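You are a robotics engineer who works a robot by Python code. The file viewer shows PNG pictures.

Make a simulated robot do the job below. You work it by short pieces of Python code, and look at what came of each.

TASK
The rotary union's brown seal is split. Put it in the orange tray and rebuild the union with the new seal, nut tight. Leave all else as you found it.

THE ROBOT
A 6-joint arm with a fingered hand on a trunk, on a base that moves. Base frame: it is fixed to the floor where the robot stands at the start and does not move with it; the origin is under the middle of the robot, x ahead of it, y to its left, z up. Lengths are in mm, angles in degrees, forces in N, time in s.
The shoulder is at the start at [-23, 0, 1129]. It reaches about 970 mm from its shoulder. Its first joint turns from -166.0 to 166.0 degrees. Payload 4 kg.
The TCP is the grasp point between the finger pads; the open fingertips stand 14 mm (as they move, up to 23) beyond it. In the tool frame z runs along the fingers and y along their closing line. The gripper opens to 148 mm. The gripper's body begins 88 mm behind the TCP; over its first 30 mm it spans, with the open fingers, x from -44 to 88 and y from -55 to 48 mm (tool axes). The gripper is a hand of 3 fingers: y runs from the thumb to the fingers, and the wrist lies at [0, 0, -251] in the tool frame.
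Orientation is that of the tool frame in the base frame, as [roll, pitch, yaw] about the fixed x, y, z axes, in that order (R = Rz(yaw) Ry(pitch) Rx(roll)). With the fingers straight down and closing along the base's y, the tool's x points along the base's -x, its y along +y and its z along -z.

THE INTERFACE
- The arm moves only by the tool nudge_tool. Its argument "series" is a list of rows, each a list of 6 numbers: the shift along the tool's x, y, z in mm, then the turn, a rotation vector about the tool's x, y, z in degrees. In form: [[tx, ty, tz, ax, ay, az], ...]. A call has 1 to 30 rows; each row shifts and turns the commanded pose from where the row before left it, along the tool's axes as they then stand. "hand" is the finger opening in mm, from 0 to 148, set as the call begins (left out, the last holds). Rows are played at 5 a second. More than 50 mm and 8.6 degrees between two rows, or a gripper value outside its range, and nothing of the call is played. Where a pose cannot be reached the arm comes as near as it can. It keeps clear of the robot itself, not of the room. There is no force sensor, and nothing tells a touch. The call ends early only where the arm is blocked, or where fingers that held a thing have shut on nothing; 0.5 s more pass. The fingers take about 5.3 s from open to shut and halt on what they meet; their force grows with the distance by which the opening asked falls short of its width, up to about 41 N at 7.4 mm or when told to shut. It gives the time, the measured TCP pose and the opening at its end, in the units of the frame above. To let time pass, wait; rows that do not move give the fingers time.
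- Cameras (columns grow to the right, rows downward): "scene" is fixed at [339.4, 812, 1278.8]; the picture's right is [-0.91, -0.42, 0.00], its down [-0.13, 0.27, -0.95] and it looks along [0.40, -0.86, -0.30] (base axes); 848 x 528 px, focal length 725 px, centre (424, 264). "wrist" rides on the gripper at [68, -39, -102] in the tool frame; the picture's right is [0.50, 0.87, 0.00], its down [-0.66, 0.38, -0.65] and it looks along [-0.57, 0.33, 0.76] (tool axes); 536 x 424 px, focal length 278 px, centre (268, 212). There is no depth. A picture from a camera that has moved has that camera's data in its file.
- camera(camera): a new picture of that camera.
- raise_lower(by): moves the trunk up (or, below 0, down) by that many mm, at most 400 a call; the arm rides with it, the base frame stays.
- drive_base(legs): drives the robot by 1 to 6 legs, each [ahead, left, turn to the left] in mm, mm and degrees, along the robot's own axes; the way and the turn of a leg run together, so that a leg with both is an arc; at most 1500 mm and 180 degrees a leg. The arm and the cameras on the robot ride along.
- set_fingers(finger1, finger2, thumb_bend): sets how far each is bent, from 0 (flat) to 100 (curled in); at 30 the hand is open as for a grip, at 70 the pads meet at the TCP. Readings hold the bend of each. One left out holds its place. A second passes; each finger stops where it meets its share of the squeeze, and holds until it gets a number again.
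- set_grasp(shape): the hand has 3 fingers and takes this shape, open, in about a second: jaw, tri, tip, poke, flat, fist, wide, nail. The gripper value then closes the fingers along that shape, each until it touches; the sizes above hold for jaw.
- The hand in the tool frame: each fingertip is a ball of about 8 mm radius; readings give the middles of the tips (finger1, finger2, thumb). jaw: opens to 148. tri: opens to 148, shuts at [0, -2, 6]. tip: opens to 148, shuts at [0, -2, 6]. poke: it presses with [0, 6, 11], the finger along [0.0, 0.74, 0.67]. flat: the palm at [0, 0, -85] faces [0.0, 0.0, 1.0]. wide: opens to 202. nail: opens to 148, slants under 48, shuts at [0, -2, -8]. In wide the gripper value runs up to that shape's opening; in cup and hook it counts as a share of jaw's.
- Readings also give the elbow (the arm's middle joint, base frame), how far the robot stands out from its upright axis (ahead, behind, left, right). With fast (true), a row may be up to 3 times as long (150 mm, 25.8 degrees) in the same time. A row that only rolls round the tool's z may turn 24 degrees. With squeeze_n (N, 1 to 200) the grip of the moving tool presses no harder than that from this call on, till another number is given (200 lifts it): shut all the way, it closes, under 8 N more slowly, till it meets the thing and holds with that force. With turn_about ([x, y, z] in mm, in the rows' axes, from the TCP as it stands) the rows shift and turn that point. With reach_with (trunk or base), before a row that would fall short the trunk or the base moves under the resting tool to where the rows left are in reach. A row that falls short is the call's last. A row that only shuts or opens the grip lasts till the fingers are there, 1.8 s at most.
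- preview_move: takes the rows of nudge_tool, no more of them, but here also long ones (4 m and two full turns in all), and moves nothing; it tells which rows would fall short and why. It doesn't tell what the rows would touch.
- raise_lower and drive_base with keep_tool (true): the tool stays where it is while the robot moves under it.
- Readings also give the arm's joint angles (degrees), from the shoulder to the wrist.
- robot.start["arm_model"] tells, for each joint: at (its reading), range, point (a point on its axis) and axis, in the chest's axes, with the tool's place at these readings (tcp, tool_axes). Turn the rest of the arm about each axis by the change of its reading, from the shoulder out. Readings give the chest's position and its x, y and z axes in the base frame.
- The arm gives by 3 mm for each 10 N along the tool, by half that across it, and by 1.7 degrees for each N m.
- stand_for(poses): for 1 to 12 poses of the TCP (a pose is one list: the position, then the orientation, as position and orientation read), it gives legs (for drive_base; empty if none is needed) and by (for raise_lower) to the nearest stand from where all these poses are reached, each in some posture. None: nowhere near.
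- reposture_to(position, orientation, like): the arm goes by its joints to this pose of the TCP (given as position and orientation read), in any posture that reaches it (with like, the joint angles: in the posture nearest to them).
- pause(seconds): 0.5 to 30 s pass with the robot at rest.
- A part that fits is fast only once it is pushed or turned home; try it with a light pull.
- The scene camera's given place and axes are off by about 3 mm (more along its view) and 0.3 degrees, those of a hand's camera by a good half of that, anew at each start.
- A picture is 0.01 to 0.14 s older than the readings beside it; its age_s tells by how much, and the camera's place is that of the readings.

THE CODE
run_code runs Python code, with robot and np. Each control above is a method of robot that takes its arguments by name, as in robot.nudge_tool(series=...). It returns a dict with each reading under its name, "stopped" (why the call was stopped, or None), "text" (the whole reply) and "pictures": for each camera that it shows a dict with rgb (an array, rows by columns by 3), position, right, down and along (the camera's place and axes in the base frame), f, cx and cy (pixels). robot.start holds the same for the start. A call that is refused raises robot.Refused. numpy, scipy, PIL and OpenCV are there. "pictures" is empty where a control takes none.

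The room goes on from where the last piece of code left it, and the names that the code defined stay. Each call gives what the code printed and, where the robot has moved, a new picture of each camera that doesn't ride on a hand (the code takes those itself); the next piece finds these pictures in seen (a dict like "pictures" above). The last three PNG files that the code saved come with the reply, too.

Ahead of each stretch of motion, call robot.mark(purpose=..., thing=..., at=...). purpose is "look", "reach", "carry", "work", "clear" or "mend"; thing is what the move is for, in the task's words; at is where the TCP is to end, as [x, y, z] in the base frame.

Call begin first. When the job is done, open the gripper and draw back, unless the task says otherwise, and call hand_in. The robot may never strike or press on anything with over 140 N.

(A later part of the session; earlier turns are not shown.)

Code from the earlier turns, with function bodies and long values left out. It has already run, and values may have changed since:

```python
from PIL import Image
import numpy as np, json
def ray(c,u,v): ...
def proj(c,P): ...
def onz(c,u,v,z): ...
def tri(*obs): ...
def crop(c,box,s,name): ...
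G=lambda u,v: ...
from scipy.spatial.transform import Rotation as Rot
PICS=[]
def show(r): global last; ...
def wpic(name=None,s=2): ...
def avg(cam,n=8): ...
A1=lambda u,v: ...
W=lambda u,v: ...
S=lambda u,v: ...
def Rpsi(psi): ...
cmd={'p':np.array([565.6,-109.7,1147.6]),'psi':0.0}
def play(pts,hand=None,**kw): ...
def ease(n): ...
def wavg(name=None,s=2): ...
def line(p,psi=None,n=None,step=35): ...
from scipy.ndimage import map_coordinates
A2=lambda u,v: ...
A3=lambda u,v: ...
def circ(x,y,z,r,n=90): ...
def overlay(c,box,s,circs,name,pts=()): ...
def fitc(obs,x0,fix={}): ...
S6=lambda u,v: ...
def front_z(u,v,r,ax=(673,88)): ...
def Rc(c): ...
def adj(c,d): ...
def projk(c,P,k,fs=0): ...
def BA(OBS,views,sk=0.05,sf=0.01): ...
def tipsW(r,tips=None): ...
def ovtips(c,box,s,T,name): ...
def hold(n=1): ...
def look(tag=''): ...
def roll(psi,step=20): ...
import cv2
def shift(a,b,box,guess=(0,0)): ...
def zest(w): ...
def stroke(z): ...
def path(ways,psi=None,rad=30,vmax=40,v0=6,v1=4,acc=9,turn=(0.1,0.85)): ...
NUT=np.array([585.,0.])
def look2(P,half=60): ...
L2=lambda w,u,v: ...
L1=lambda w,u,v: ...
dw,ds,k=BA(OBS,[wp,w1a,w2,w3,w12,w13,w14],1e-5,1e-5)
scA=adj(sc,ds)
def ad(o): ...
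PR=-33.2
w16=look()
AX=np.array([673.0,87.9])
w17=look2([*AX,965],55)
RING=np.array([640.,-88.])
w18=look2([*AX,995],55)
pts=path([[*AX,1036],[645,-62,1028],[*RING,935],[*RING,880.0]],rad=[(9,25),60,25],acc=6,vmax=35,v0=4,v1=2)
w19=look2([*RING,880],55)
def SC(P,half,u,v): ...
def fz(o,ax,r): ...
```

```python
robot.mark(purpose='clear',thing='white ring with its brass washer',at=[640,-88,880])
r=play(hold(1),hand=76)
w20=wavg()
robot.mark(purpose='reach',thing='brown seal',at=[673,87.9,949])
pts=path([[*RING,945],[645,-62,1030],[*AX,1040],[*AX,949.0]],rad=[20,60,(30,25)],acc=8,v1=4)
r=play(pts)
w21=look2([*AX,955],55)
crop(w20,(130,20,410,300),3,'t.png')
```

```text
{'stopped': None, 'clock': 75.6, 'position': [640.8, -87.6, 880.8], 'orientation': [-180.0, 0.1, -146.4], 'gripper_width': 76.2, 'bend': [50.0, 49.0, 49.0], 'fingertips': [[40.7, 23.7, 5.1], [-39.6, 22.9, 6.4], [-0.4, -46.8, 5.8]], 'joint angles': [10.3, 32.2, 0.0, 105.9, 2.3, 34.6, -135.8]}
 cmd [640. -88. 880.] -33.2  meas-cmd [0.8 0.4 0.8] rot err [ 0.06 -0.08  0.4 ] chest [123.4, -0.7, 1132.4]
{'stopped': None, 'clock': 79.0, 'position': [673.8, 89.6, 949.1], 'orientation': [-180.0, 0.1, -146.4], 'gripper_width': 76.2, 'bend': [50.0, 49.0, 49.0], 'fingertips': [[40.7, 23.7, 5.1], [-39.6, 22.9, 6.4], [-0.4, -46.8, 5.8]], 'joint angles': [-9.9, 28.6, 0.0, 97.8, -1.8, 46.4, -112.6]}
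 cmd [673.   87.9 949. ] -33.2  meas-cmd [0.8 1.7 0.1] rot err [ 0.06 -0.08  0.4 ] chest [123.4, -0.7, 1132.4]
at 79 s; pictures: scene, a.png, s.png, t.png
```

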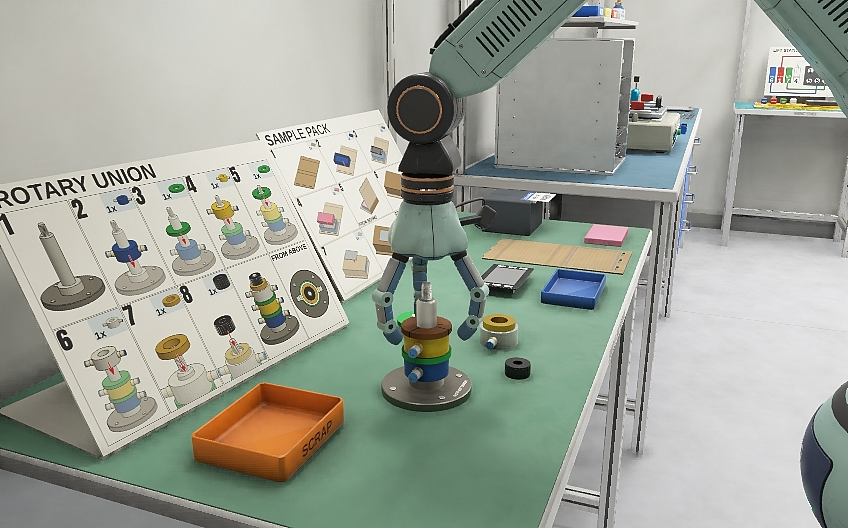

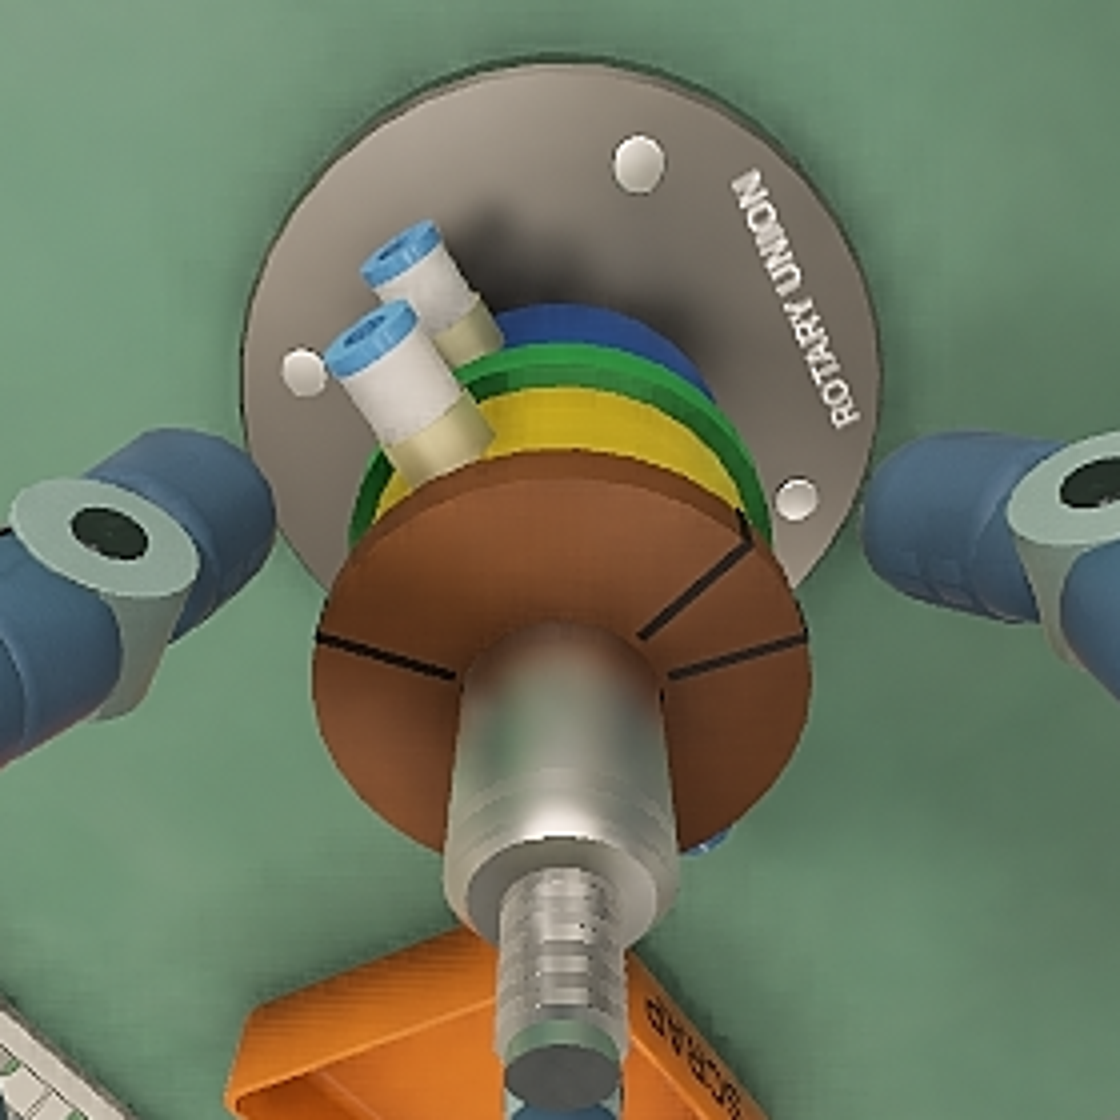

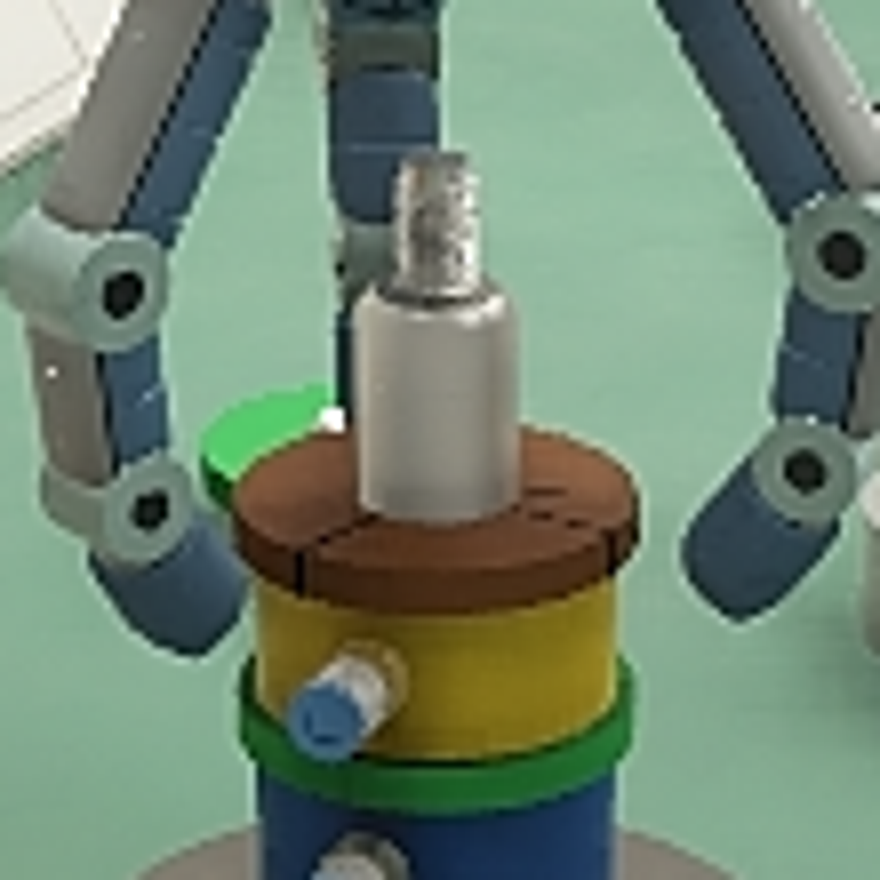

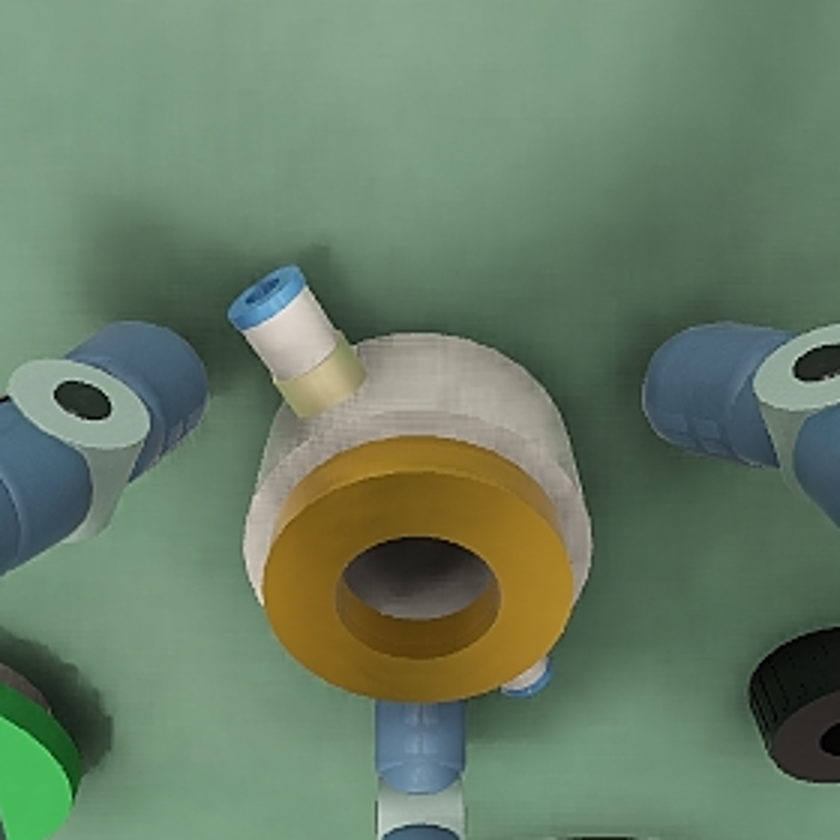

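```python
r=play(hold(1),hand=0,squeeze_n=12)
w22=look2([*AX,955],55)
if 52<r['gripper_width']<62:
    Image.open('a.png').save('t.png')
    robot.mark(purpose='carry',thing='brown seal',at=[773,262,879])
    r=play(line([*AX,1016],n=7))
    w23=look2([*AX,985],55)
```

```text
{'stopped': None, 'clock': 80.7, 'position': [673.7, 89.5, 949.6], 'orientation': [-180.0, 0.1, -146.4], 'gripper_width': 55.0, 'bend': [55.0, 55.0, 55.0], 'fingertips': [[30.7, 17.1, 4.9], [-31.3, 18.6, 5.3], [0.5, -34.8, 5.9]], 'joint angles': [-9.9, 28.5, 0.0, 97.8, -1.8, 46.4, -112.6]}
 cmd [673.   87.9 949. ] -33.2  meas-cmd [0.7 1.6 0.6] rot err [ 0.06 -0.08  0.4 ] chest [123.4, -0.7, 1132.4]
{'stopped': None, 'clock': 82.5, 'position': [673.2, 90.1, 1015.3], 'orientation': [-179.9, 0.2, -146.4], 'gripper_width': 55.0, 'bend': [56.0, 55.0, 55.0], 'fingertips': [[30.7, 17.1, 4.9], [-31.3, 17.8, 6.2], [0.5, -34.8, 5.9]], 'joint angles': [-10.2, 22.9, 0.0, 94.7, -1.6, 55.0, -112.6]}
 cmd [ 673.    87.9 1016. ] -33.2  meas-cmd [ 0.2  2.2 -0.7] rot err [ 0.03 -0.22  0.4 ] chest [123.3, -0.7, 1132.3]
at 83 s; pictures: scene, t.png, a.png, s.png
```

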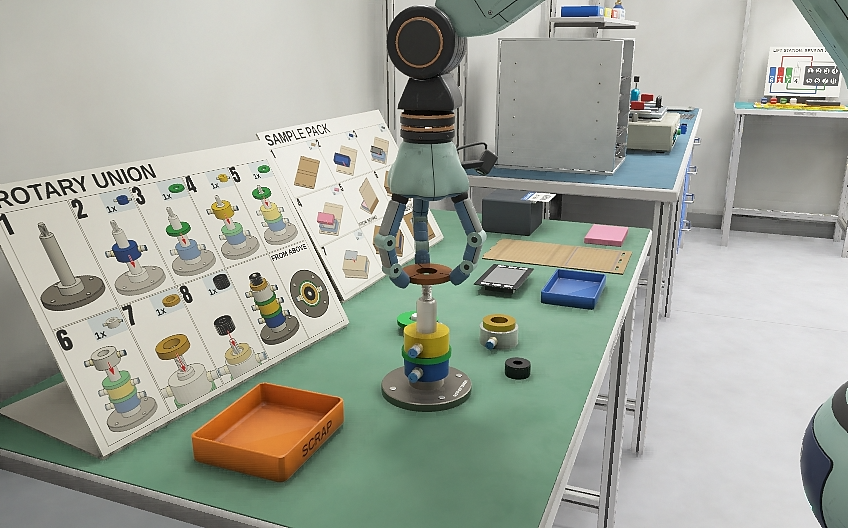

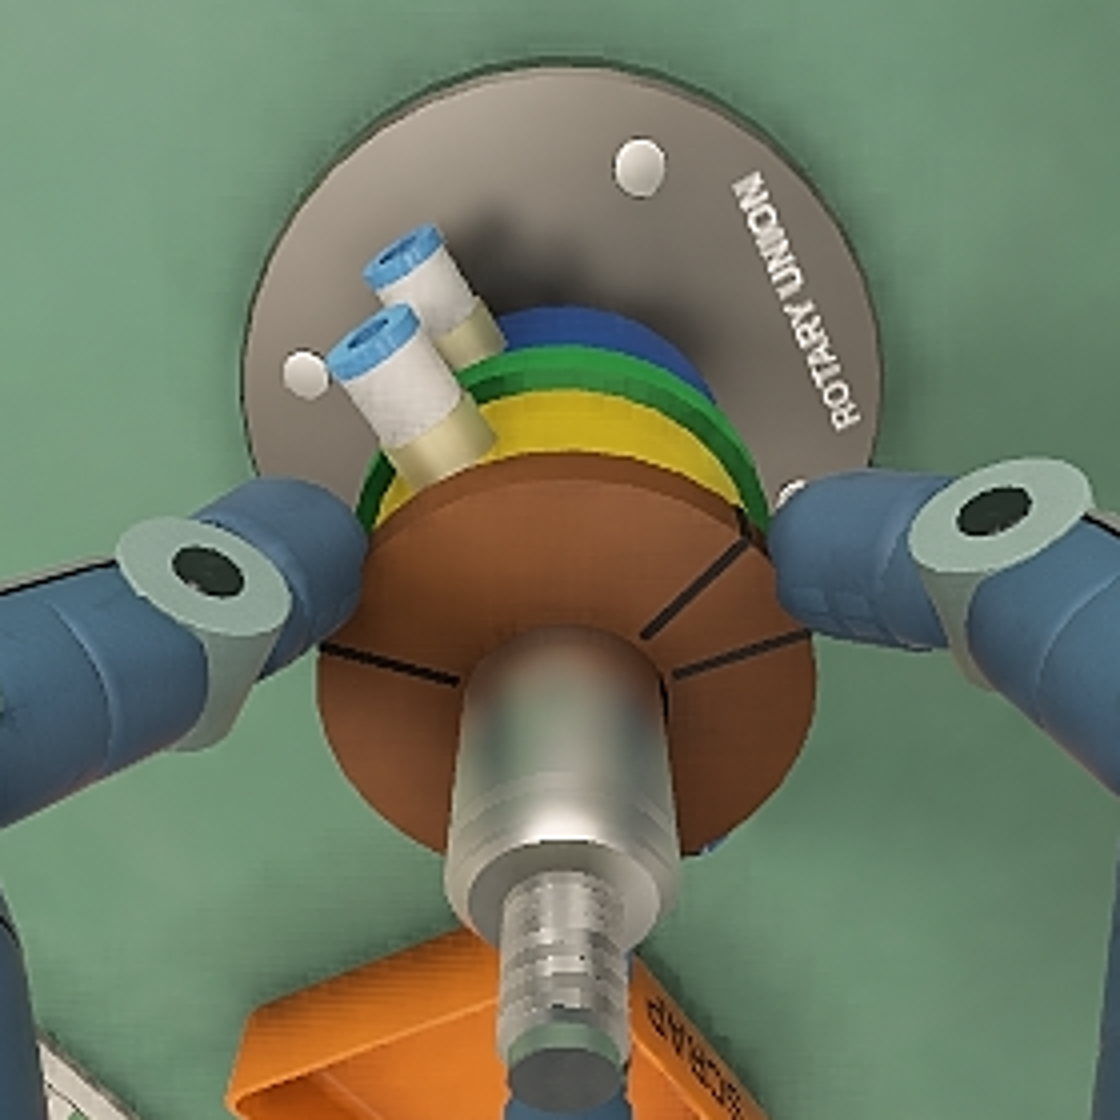

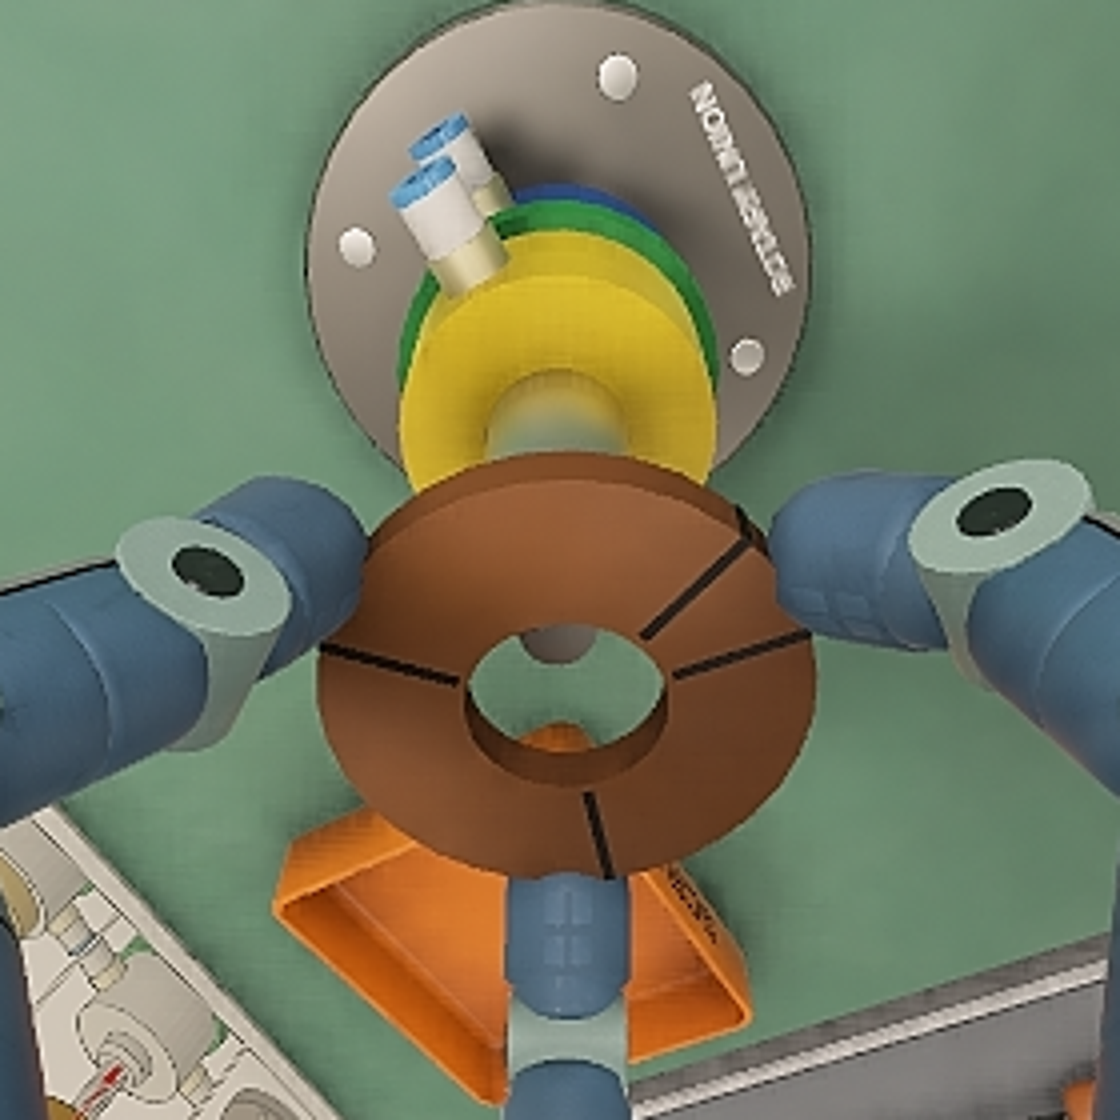

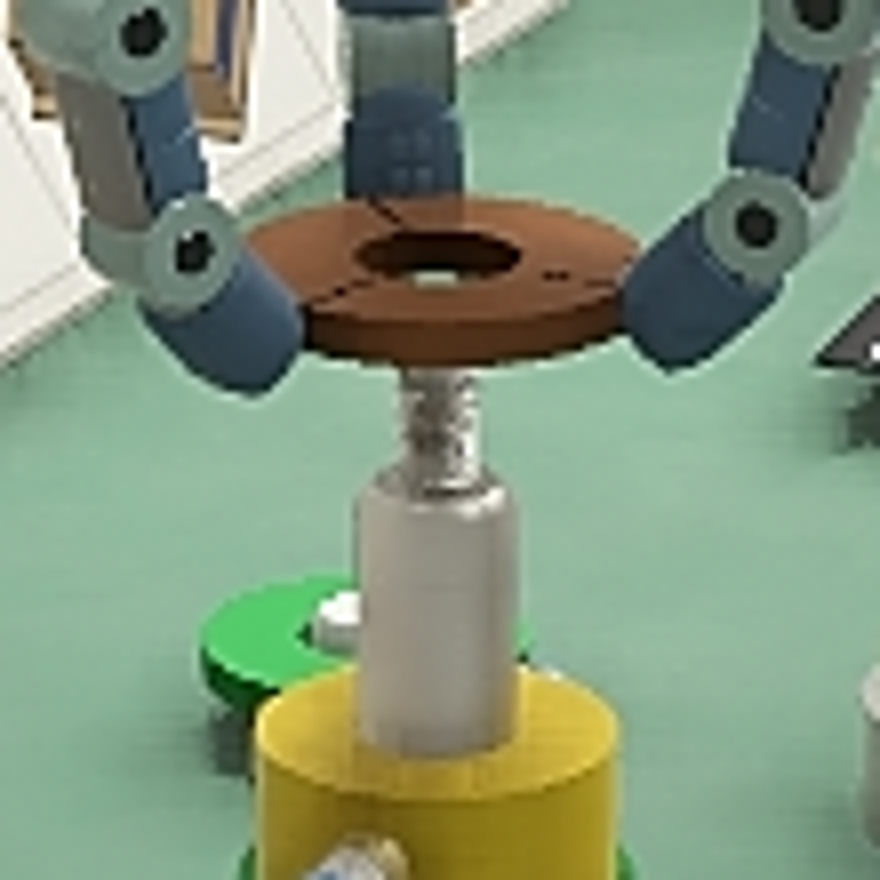

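```python
def hub(o,tcp,ang,off):
    p,d=ray(*o);a=np.radians(ang);er=np.array([np.cos(a),np.sin(a),0]);et=np.array([-np.sin(a),np.cos(a),0])
    t=(off-(p-tcp)@et)/(d@et);q=p+t*d-tcp;return round(q@er,1),round(q[2],1)
def wcam(w):
    """wrist camera put at the commanded pose (tool-frame work)"""
    R=Rpsi(w['cmd'][1]);q=dict(w);q['position']=w['cmd'][0]+R@CP
    q['right'],q['down'],q['along']=(R@CR).T;return adj(q,dw)
Rs=[Rot.from_euler('xyz',p['ori'],degrees=True).as_matrix() for p in PICS]
CP=np.mean([R.T@(p['position']-p['tcp']) for R,p in zip(Rs,PICS)],0);CR=Rot.from_matrix([R.T@Rc(p) for R,p in zip(Rs,PICS)]).mean().as_matrix();print(CP)
t=w23['cmd'][0];c=wcam(w23)
print('55: f1',hub(L2(c,995,511),t,183.2,8.5),hub(SC([*AX,985],55,757,227),t,183.2,-8.5),'edge',hub(SC([*AX,985],55,810,227),t,183.2,-8.5),'knuckle',hub(SC([*AX,985],55,820,10),t,183.2,-9),'th',hub(L2(c,208,572),t,303.2,-8.5),'f2',hub(SC([*AX,985],55,192,252),t,63.2,8.5))
t=w21['cmd'][0];c=wcam(w21)
print('76: f1',hub(L2(c,1098,483),t,183.2,8.5),hub(SC([*AX,955],55,803,470),t,183.2,-8.5),'th',hub(L2(c,108,533),t,303.2,-8.5),'f2',hub(SC([*AX,955],55,150,510),t,63.2,8.5))
s=w23['scene'];crop(s,(180,370,360,495),7,'s.png');crop(w16,(180,190,340,330),7,'a.png')
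```

```text
[  67.62  -39.04 -102.04]
55: f1 (np.float64(50.7), np.float64(11.0)) (np.float64(50.8), np.float64(10.8)) edge (np.float64(58.6), np.float64(11.7)) knuckle (np.float64(59.5), np.float64(43.3)) th (np.float64(43.1), np.float64(14.9)) f2 (np.float64(50.3), np.float64(10.7))
76: f1 (np.float64(59.0), np.float64(13.8)) (np.float64(58.9), np.float64(13.7)) th (np.float64(52.1), np.float64(15.7)) f2 (np.float64(58.5), np.float64(13.0))
at 83 s; pictures: s.png, a.png
```

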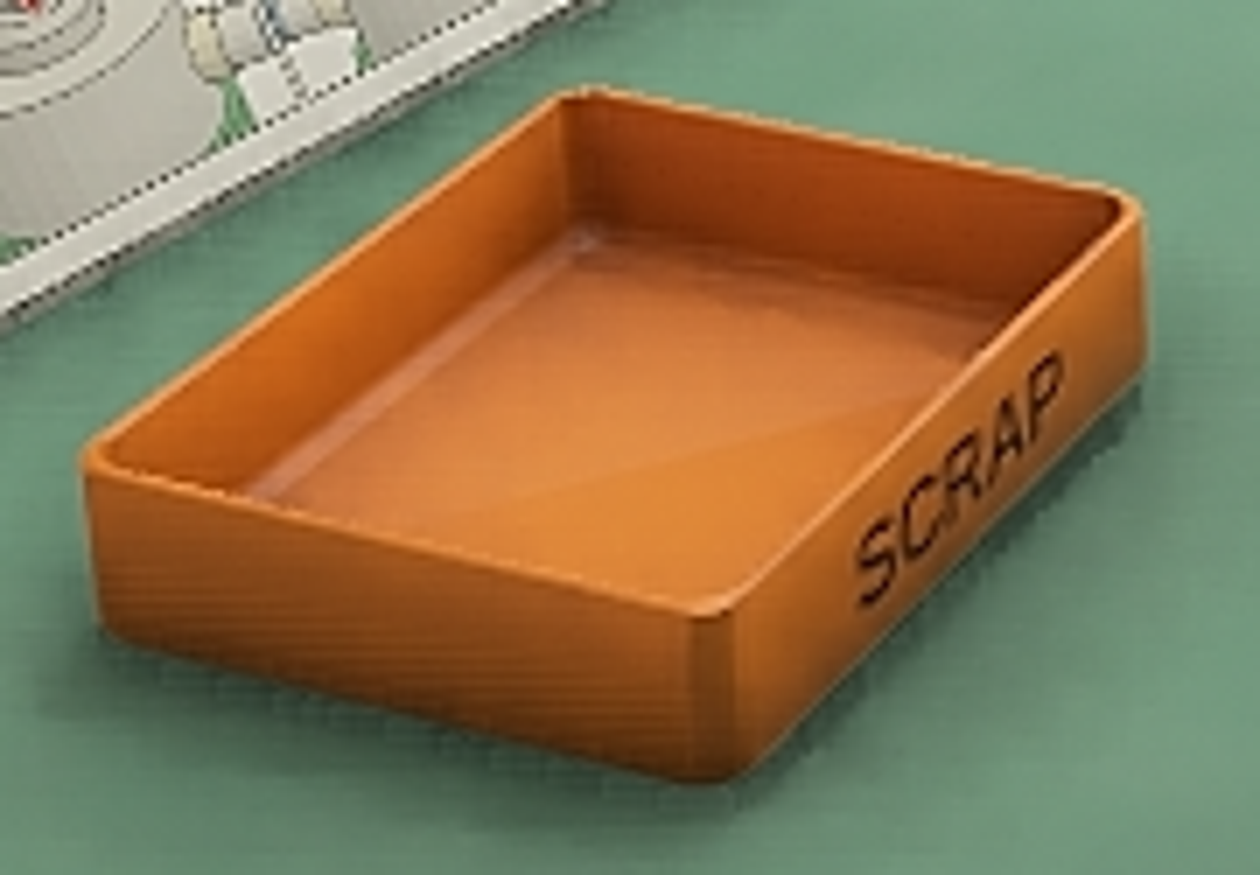

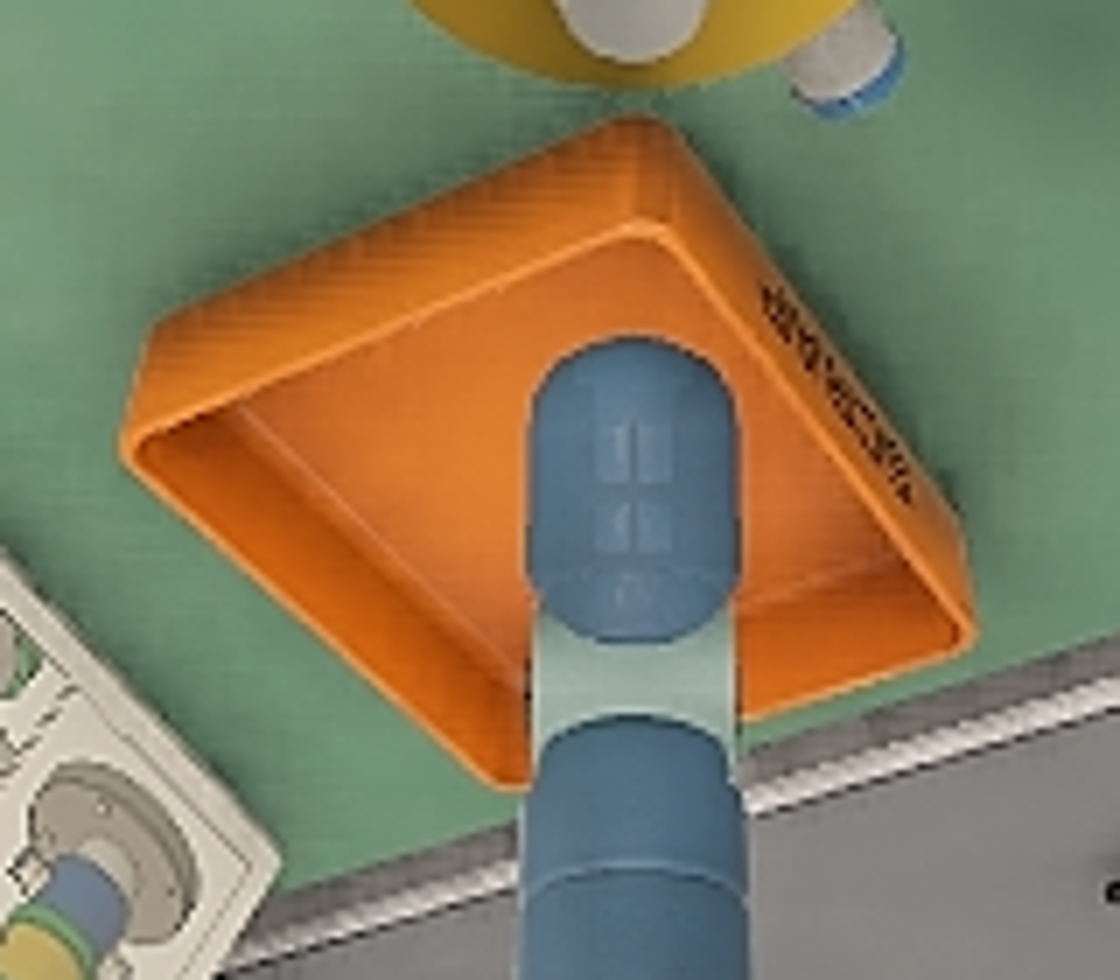

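```python
ex=np.array([np.cos(np.radians(3.3)),np.sin(np.radians(3.3))]);ey=np.array([-ex[1],ex[0]]);TC=np.array([773,262.7])
def loc(o,z=890):
    p=onz(*o,z)[:2]-TC;return np.array([p@ex,p@ey])
s7=lambda u,v:(scA,180+u/7,370+v/7);c16=adj(w16,dw);a7=lambda u,v:(c16,180+u/7,190+v/7)
print('back inner',[loc(o) for o in (s7(330,277),s7(150,413),a7(200,515),a7(420,712))])
print('front inner',[loc(o) for o in (s7(1060,272),s7(860,466),a7(720,318),a7(900,552))])
print('right inner',[loc(o) for o in (s7(700,118),s7(1000,175),a7(230,407),a7(560,266))])
print('left inner',[loc(o) for o in (s7(200,483),s7(600,586),a7(800,694),a7(900,662))])
print(tri(s7(1130,203),a7(648,227)),tri(s7(712,614),a7(968,638)),tri(s7(575,93),a7(128,452)))
```

```text
back inner [array([52.53,  4.72]), array([52.45, 47.85]), array([ 52.8 , -38.38]), array([52.96, 32.48])]
front inner [array([-50.85, -38.31]), array([-51.44,  21.99]), array([-51.17, -36.81]), array([-51.2 ,  32.85])]
right inner [array([ 28.43, -61.39]), array([-26.78, -62.42]), array([ 30.61, -58.75]), array([-34.76, -59.57])]
left inner [array([33.53, 60.89]), array([-34.36,  62.29]), array([-15.51,  64.12]), array([-37.05,  63.99])]
(array([725.39, 199.23, 890.75]), [0.04025432855541638, 0.04025432855551979]) (array([717.41, 322.14, 890.23]), [0.4191757751796139, 0.41917577517935795]) (array([827.69, 206.27, 891.33]), [0.31260484998170723, 0.3126048499815939])
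at 83 s; pictures: none, as the robot has not moved
```

```python
TR=np.array([765.5,263.3])
def rows_of(pts):
    rows=[];p=cmd['p'].copy();psi=cmd['psi']
    for q in pts:
        d=Rpsi(psi).T@(np.array(q[:3])-p);rows.append([*map(float,d),0.,0.,float(q[3]-psi)]);p=np.array(q[:3],float);psi=float(q[3])
    return rows
pts=path([[*AX,1030],[752,238,1020],[*TR,945],[*TR,878.8]],psi=-93.2,rad=[(11,25),55,25],acc=7,vmax=38,v0=4,v1=3,turn=(0.03,0.85))
pv=robot.preview_move(series=rows_of(pts));print(pv['text'],len(pts))
if pv['text'].startswith('every row'):
    robot.mark(purpose='carry',thing='brown seal',at=[765.5,263.3,878.8])
    r=play(pts)
    w24=look2([*TR,885],85)
```

```text
every row is in reach
fingertips at the last pose, as now bent (base frame): [[750.0, 232.0, 873.0], [745.0, 294.0, 872.0], [800.0, 266.0, 872.0]] 15
{'stopped': None, 'clock': 85.8, 'position': [764.5, 262.6, 878.9], 'orientation': [-180.0, 0.4, -86.5], 'gripper_width': 55.4, 'bend': [56.0, 55.0, 55.0], 'fingertips': [[29.6, 16.8, 5.0], [-31.3, 17.8, 6.2], [0.5, -34.8, 5.9]], 'joint angles': [-23.4, 55.0, 0.0, 58.7, -3.1, 59.4, -158.9]}
 cmd [765.5 263.3 878.8] -93.2  meas-cmd [-1.  -0.7  0.1] rot err [0.4  0.02 0.3 ] chest [123.3, -0.7, 1132.4]
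at 86 s; pictures: scene, a.png, s.png
```

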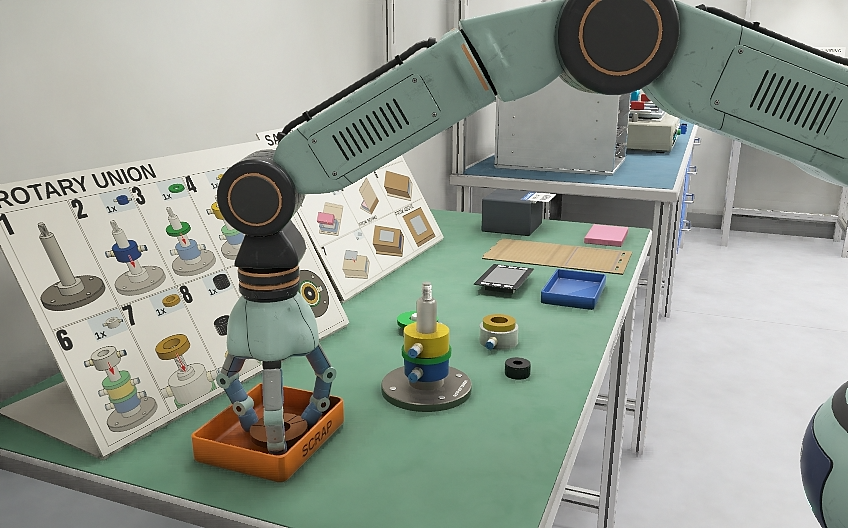

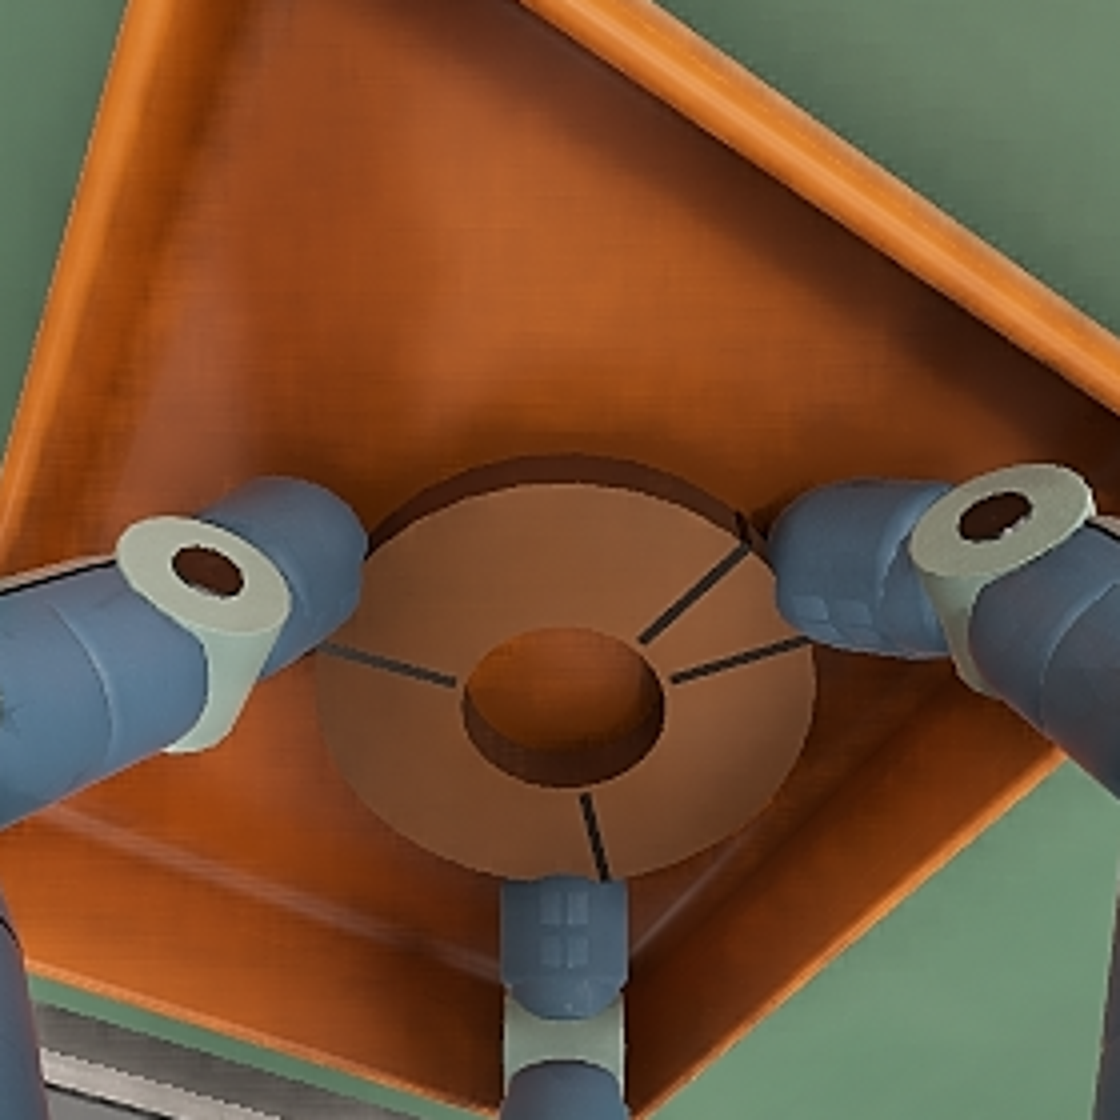

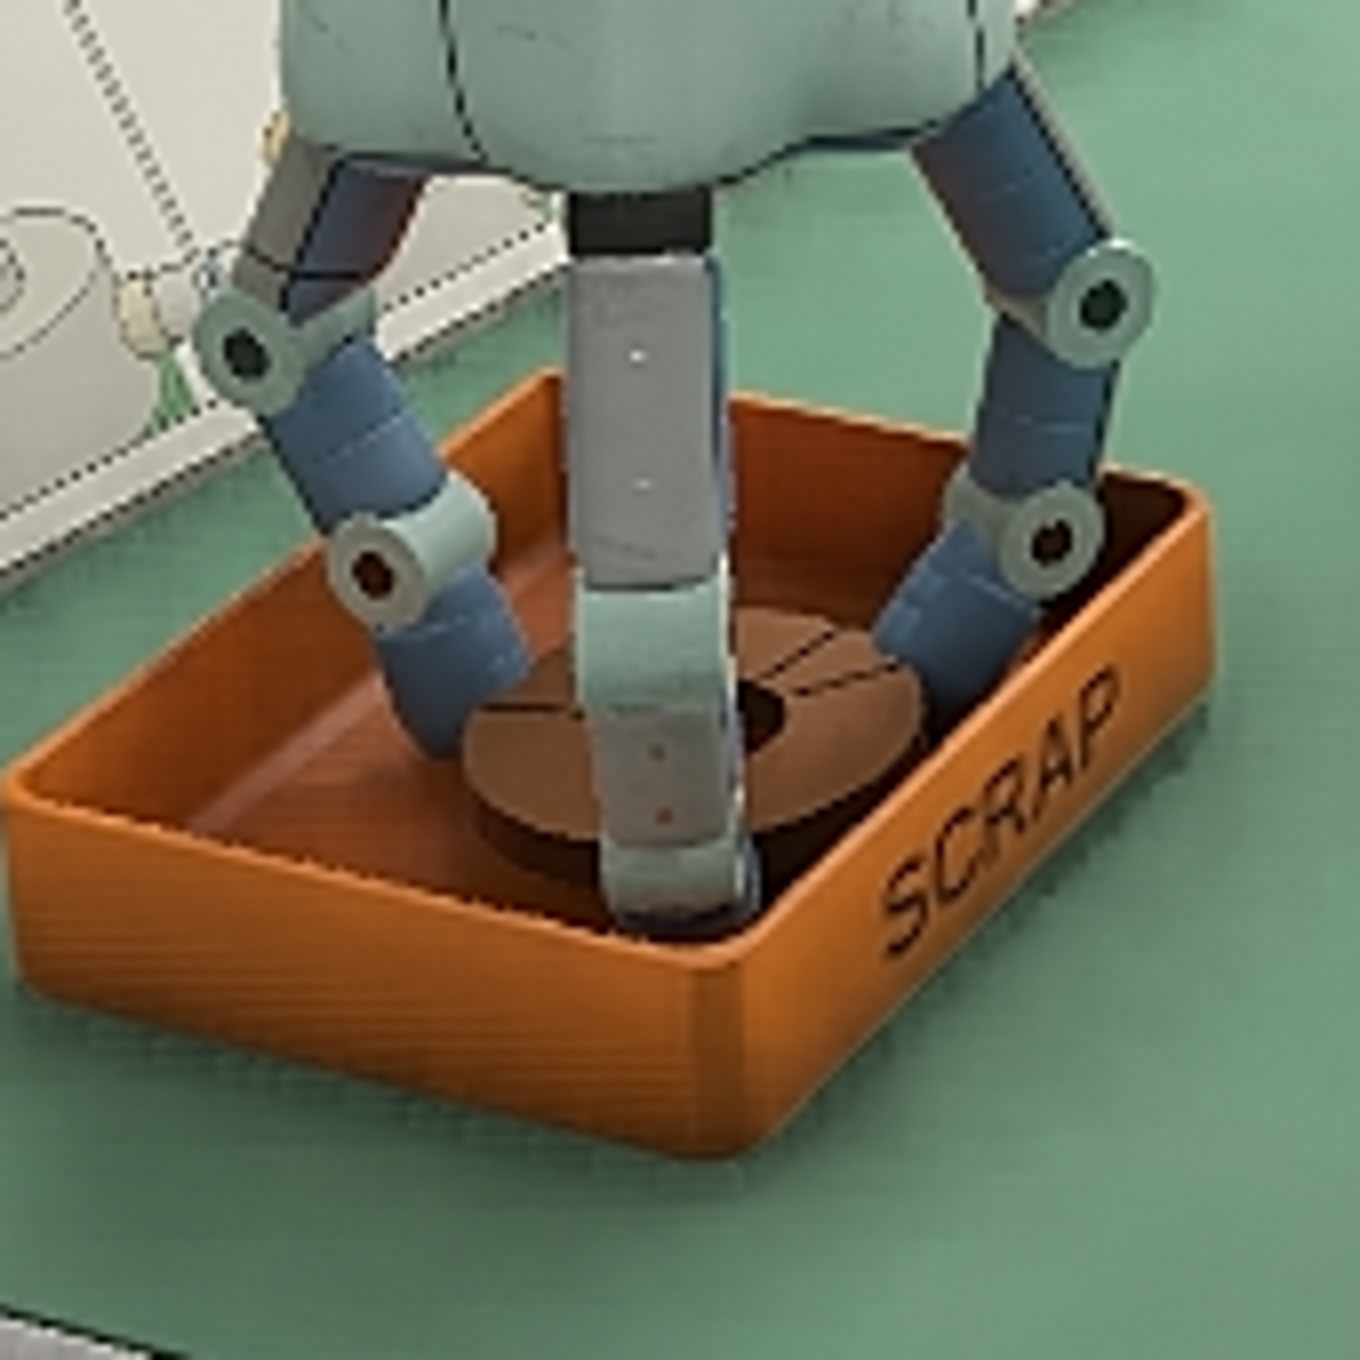

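```python
robot.mark(purpose='clear',thing='brown seal',at=[765.5,263.3,878.8])
r=play(hold(1),hand=65)
w25=wavg();crop(w25,(130,20,410,300),3,'t.png')
NS=np.array([763.,-76.8])
robot.mark(purpose='reach',thing='new seal',at=[763,-76.8,884])
pts=path([[*TR,945],[768,190,1020],[768,-5,1020],[*NS,965],[*NS,925]],psi=PR,rad=[25,50,50,20],acc=9,vmax=44,v0=5,v1=6,turn=(0.12,0.9))
r=play(pts)
w26=look2([*NS,890],50)
```

```text
{'stopped': None, 'clock': 87.1, 'position': [764.1, 263.0, 878.8], 'orientation': [-180.0, 0.4, -86.5], 'gripper_width': 64.8, 'bend': [53.0, 53.0, 53.0], 'fingertips': [[35.1, 19.6, 4.6], [-33.5, 19.8, 6.3], [0.4, -40.4, 6.4]], 'joint angles': [-23.4, 55.0, 0.0, 58.7, -3.1, 59.4, -158.8]}
 cmd [765.5 263.3 878.8] -93.2  meas-cmd [-1.4 -0.3  0. ] rot err [0.4  0.02 0.3 ] chest [123.2, -0.9, 1132.4]
{'stopped': None, 'clock': 90.7, 'position': [766.2, -76.3, 925.1], 'orientation': [-179.9, 0.1, -146.5], 'gripper_width': 65.6, 'bend': [52.0, 52.0, 52.0], 'fingertips': [[35.0, 21.1, 6.3], [-35.1, 21.5, 6.1], [0.1, -41.1, 5.6]], 'joint angles': [7.2, 42.4, 0.0, 75.2, 1.1, 54.9, -131.3]}
 cmd [763.  -76.8 925. ] -33.2  meas-cmd [3.2 0.5 0.1] rot err [-0.03 -0.14  0.3 ] chest [123.4, -0.7, 1132.4]
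at 91 s; pictures: scene, t.png, a.png, s.png
```

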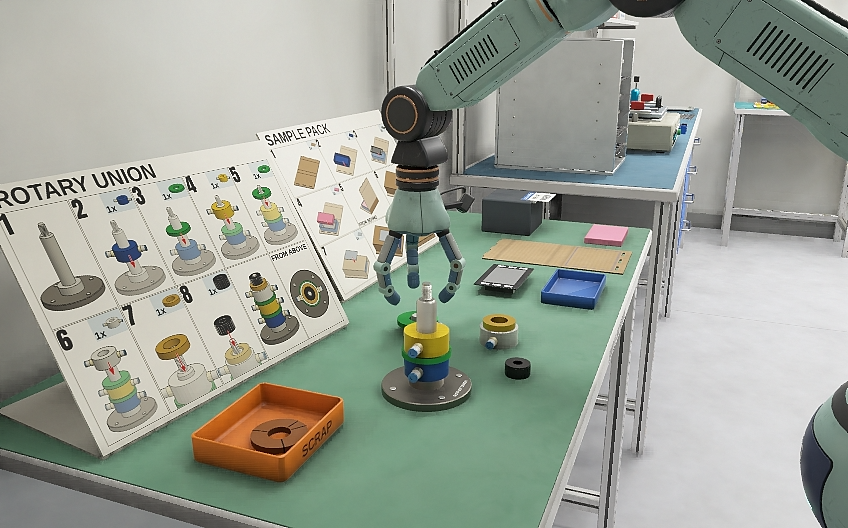

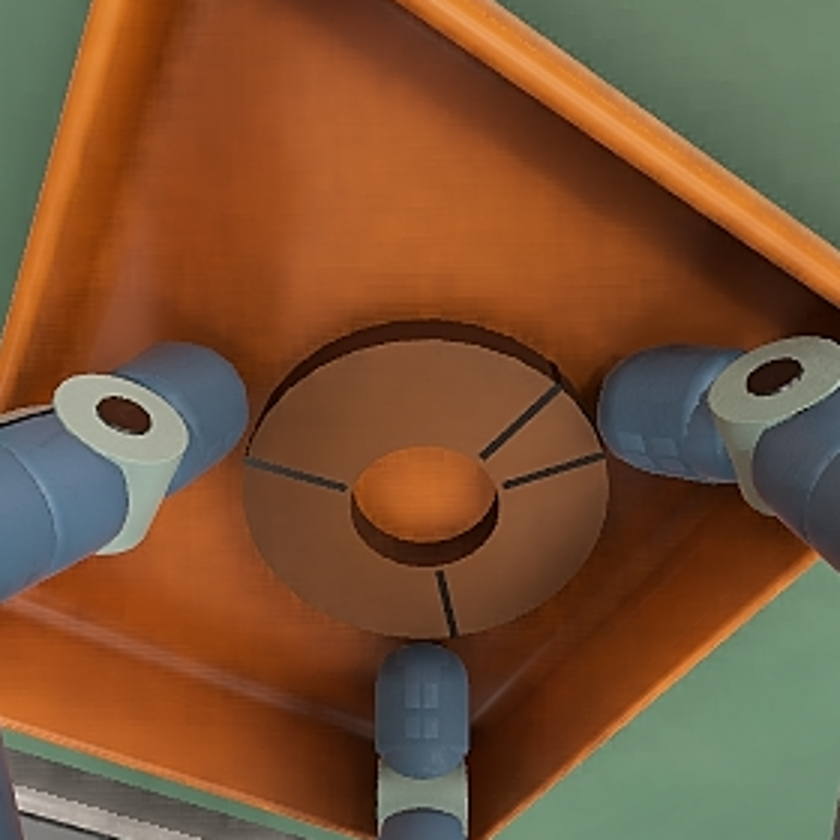

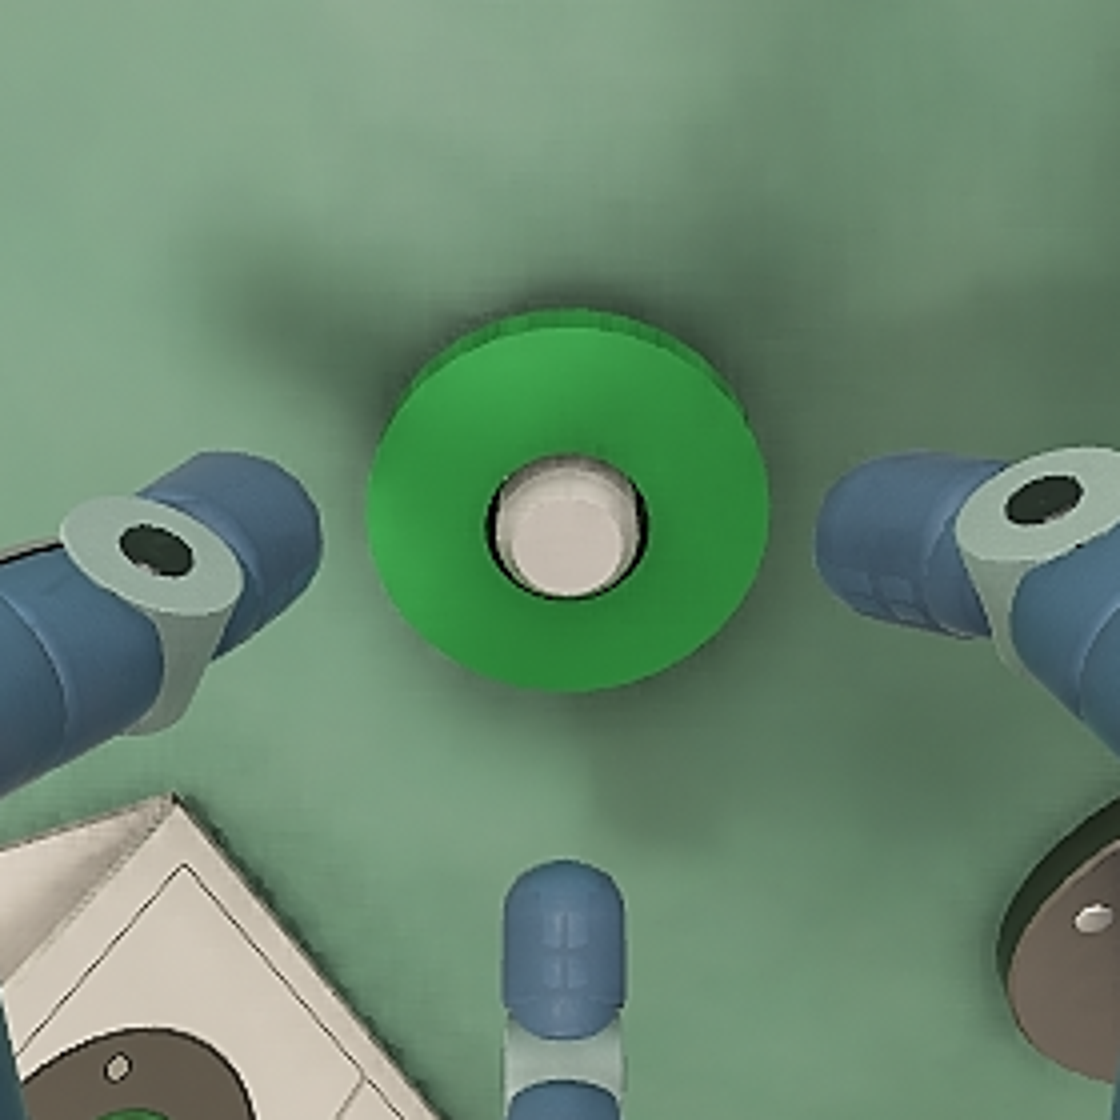

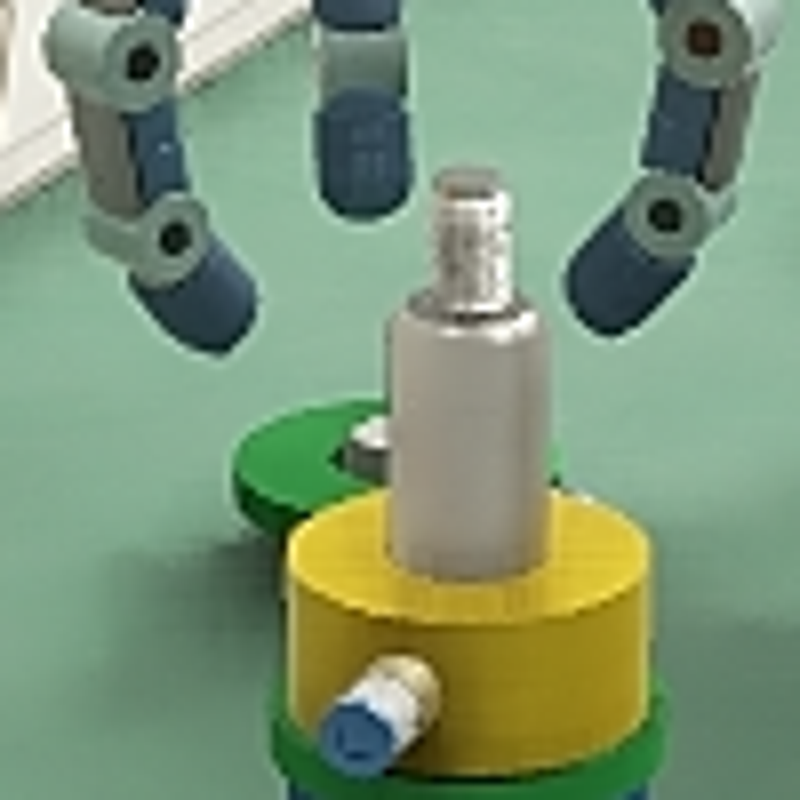

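```python
def edgefit(c,x0,arcs,fix={},rng=2.0,it=3):
    """arcs in degrees about the axis, 0 = toward the camera"""
    img=cv2.GaussianBlur(c['rgbf'],(0,0),0.7);f=np.array(x0,float)
    for _ in range(it):
        a0=np.arctan2(c['position'][1]-f[1],c['position'][0]-f[0]);obs=[]
        for lo,hi in arcs:
            for a in np.radians(np.arange(lo,hi,3))+a0:
                e=np.array([np.cos(a),np.sin(a),0]);P=f[:3]+f[3]*e;p=proj(c,P);tg=proj(c,P+0.1*np.array([-e[1],e[0],0]))-p;n=np.array([tg[1],-tg[0]]);n/=np.linalg.norm(n)
                s=np.arange(-rng,rng+.01,.1);q=p[None]+s[:,None]*n-0.5
                prof=np.stack([map_coordinates(img[...,j],[q[:,1],q[:,0]],order=3,prefilter=False) for j in range(3)],1)
                g=np.linalg.norm(np.gradient(prof,axis=0),axis=1);i=g.argmax()
                if 1<i<len(s)-2: obs.append((c,*(p+s[i]*n)))
        f,e=fitc(obs,f,fix)
    return f,round(e,2),len(obs)
c=wcam(w21);f=fitc([L2(c,*p) for p in [(563,478),(312,675),(811,675),(440,852),(690,850)]],[673,88,947,30],fix={'r':30})[0]
print('brown',f,edgefit(c,f,[(-140,140)],{'r':30}),w21['cmd'])
c=wcam(w26);f=fitc([L2(c,*p) for p in [(567,328),(367,510),(769,510),(567,692)]],[763,-76,880,30],fix={'r':30})[0]
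print('new',f,edgefit(c,f,[(-180,180)],{'r':30}),w26['cmd'],w26['position']-c['position'])
print('scene',tri((c,130+567/4,20+530/4),SC([*NS,890],50,395,458)))
c=wcam(w23);f=fitc([L2(c,*p) for p in [(566,480),(318,680),(816,680),(450,857),(690,853)]],[673,88,1014,30],fix={'r':30})[0]
print('brown held',f,edgefit(c,f,[(-160,-80),(-40,40),(80,160)],{'r':30}),w23['cmd'])
```

```text
brown [673.49  88.28 946.35  30.  ] (array([673.41,  88.04, 946.7 ,  30.  ]), 0.2, 88) (array([673. ,  87.9, 949. ]), -33.2)
new [762.31 -76.33 880.    30.  ] (array([762.26, -76.43, 880.01,  30.  ]), 0.09, 117) (array([763. , -76.8, 925. ]), -33.2) [ 3.12  5.48 -2.21]
scene (array([763.35, -75.79, 879.13]), [0.8669021290602792, 0.8669021290603872])
brown held [ 673.07   88.75 1013.45   30.  ] (array([ 672.94,   88.45, 1014.06,   30.  ]), 0.08, 81) (array([ 673. ,   87.9, 1016. ]), -33.2)
at 91 s; pictures: none, as the robot has not moved
```

```python
NS=np.array([762.3,-76.6])
r=play(line([*NS,882.2],n=5),hand=74)
r=play(hold(1),hand=0,squeeze_n=12)
w27=look2([*NS,890],50)
def heldseal(w):
    c=wcam(w);t=w['cmd'][0];f=edgefit(c,[t[0],t[1],t[2]-2,30],[(-160,-80),(-40,40),(80,160)],{'r':30},rng=3,it=4);print('seal in hand',f[0][:3]-t,f[1:]);return f[0][:3]-t
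heldseal(w27)
```

```text
{'stopped': None, 'clock': 92.1, 'position': [763.6, -74.8, 881.8], 'orientation': [-179.8, 0.1, -146.4], 'gripper_width': 74.1, 'bend': [50.0, 50.0, 50.0], 'fingertips': [[38.7, 22.3, 6.7], [-39.1, 21.1, 5.9], [0.3, -45.2, 4.7]], 'joint angles': [7.1, 45.9, 0.0, 76.1, 1.1, 50.5, -131.3]}
 cmd [762.3 -76.6 882.2] -33.2  meas-cmd [ 1.3  1.8 -0.4] rot err [-0.11 -0.19  0.4 ] chest [123.4, -0.7, 1132.4]
{'stopped': None, 'clock': 93.3, 'position': [763.2, -74.8, 881.8], 'orientation': [-179.8, 0.1, -146.4], 'gripper_width': 56.1, 'bend': [56.0, 55.0, 55.0], 'fingertips': [[29.7, 17.0, 5.3], [-31.3, 17.4, 4.9], [0.0, -34.4, 4.8]], 'joint angles': [7.1, 45.9, 0.0, 76.2, 1.1, 50.4, -131.3]}
 cmd [762.3 -76.6 882.2] -33.2  meas-cmd [ 0.9  1.8 -0.4] rot err [-0.11 -0.19  0.4 ] chest [123.4, -0.7, 1132.3]
seal in hand [ 0.21  1.39 -2.08] (0.1, 81)
at 93 s; pictures: scene, a.png, s.png
```

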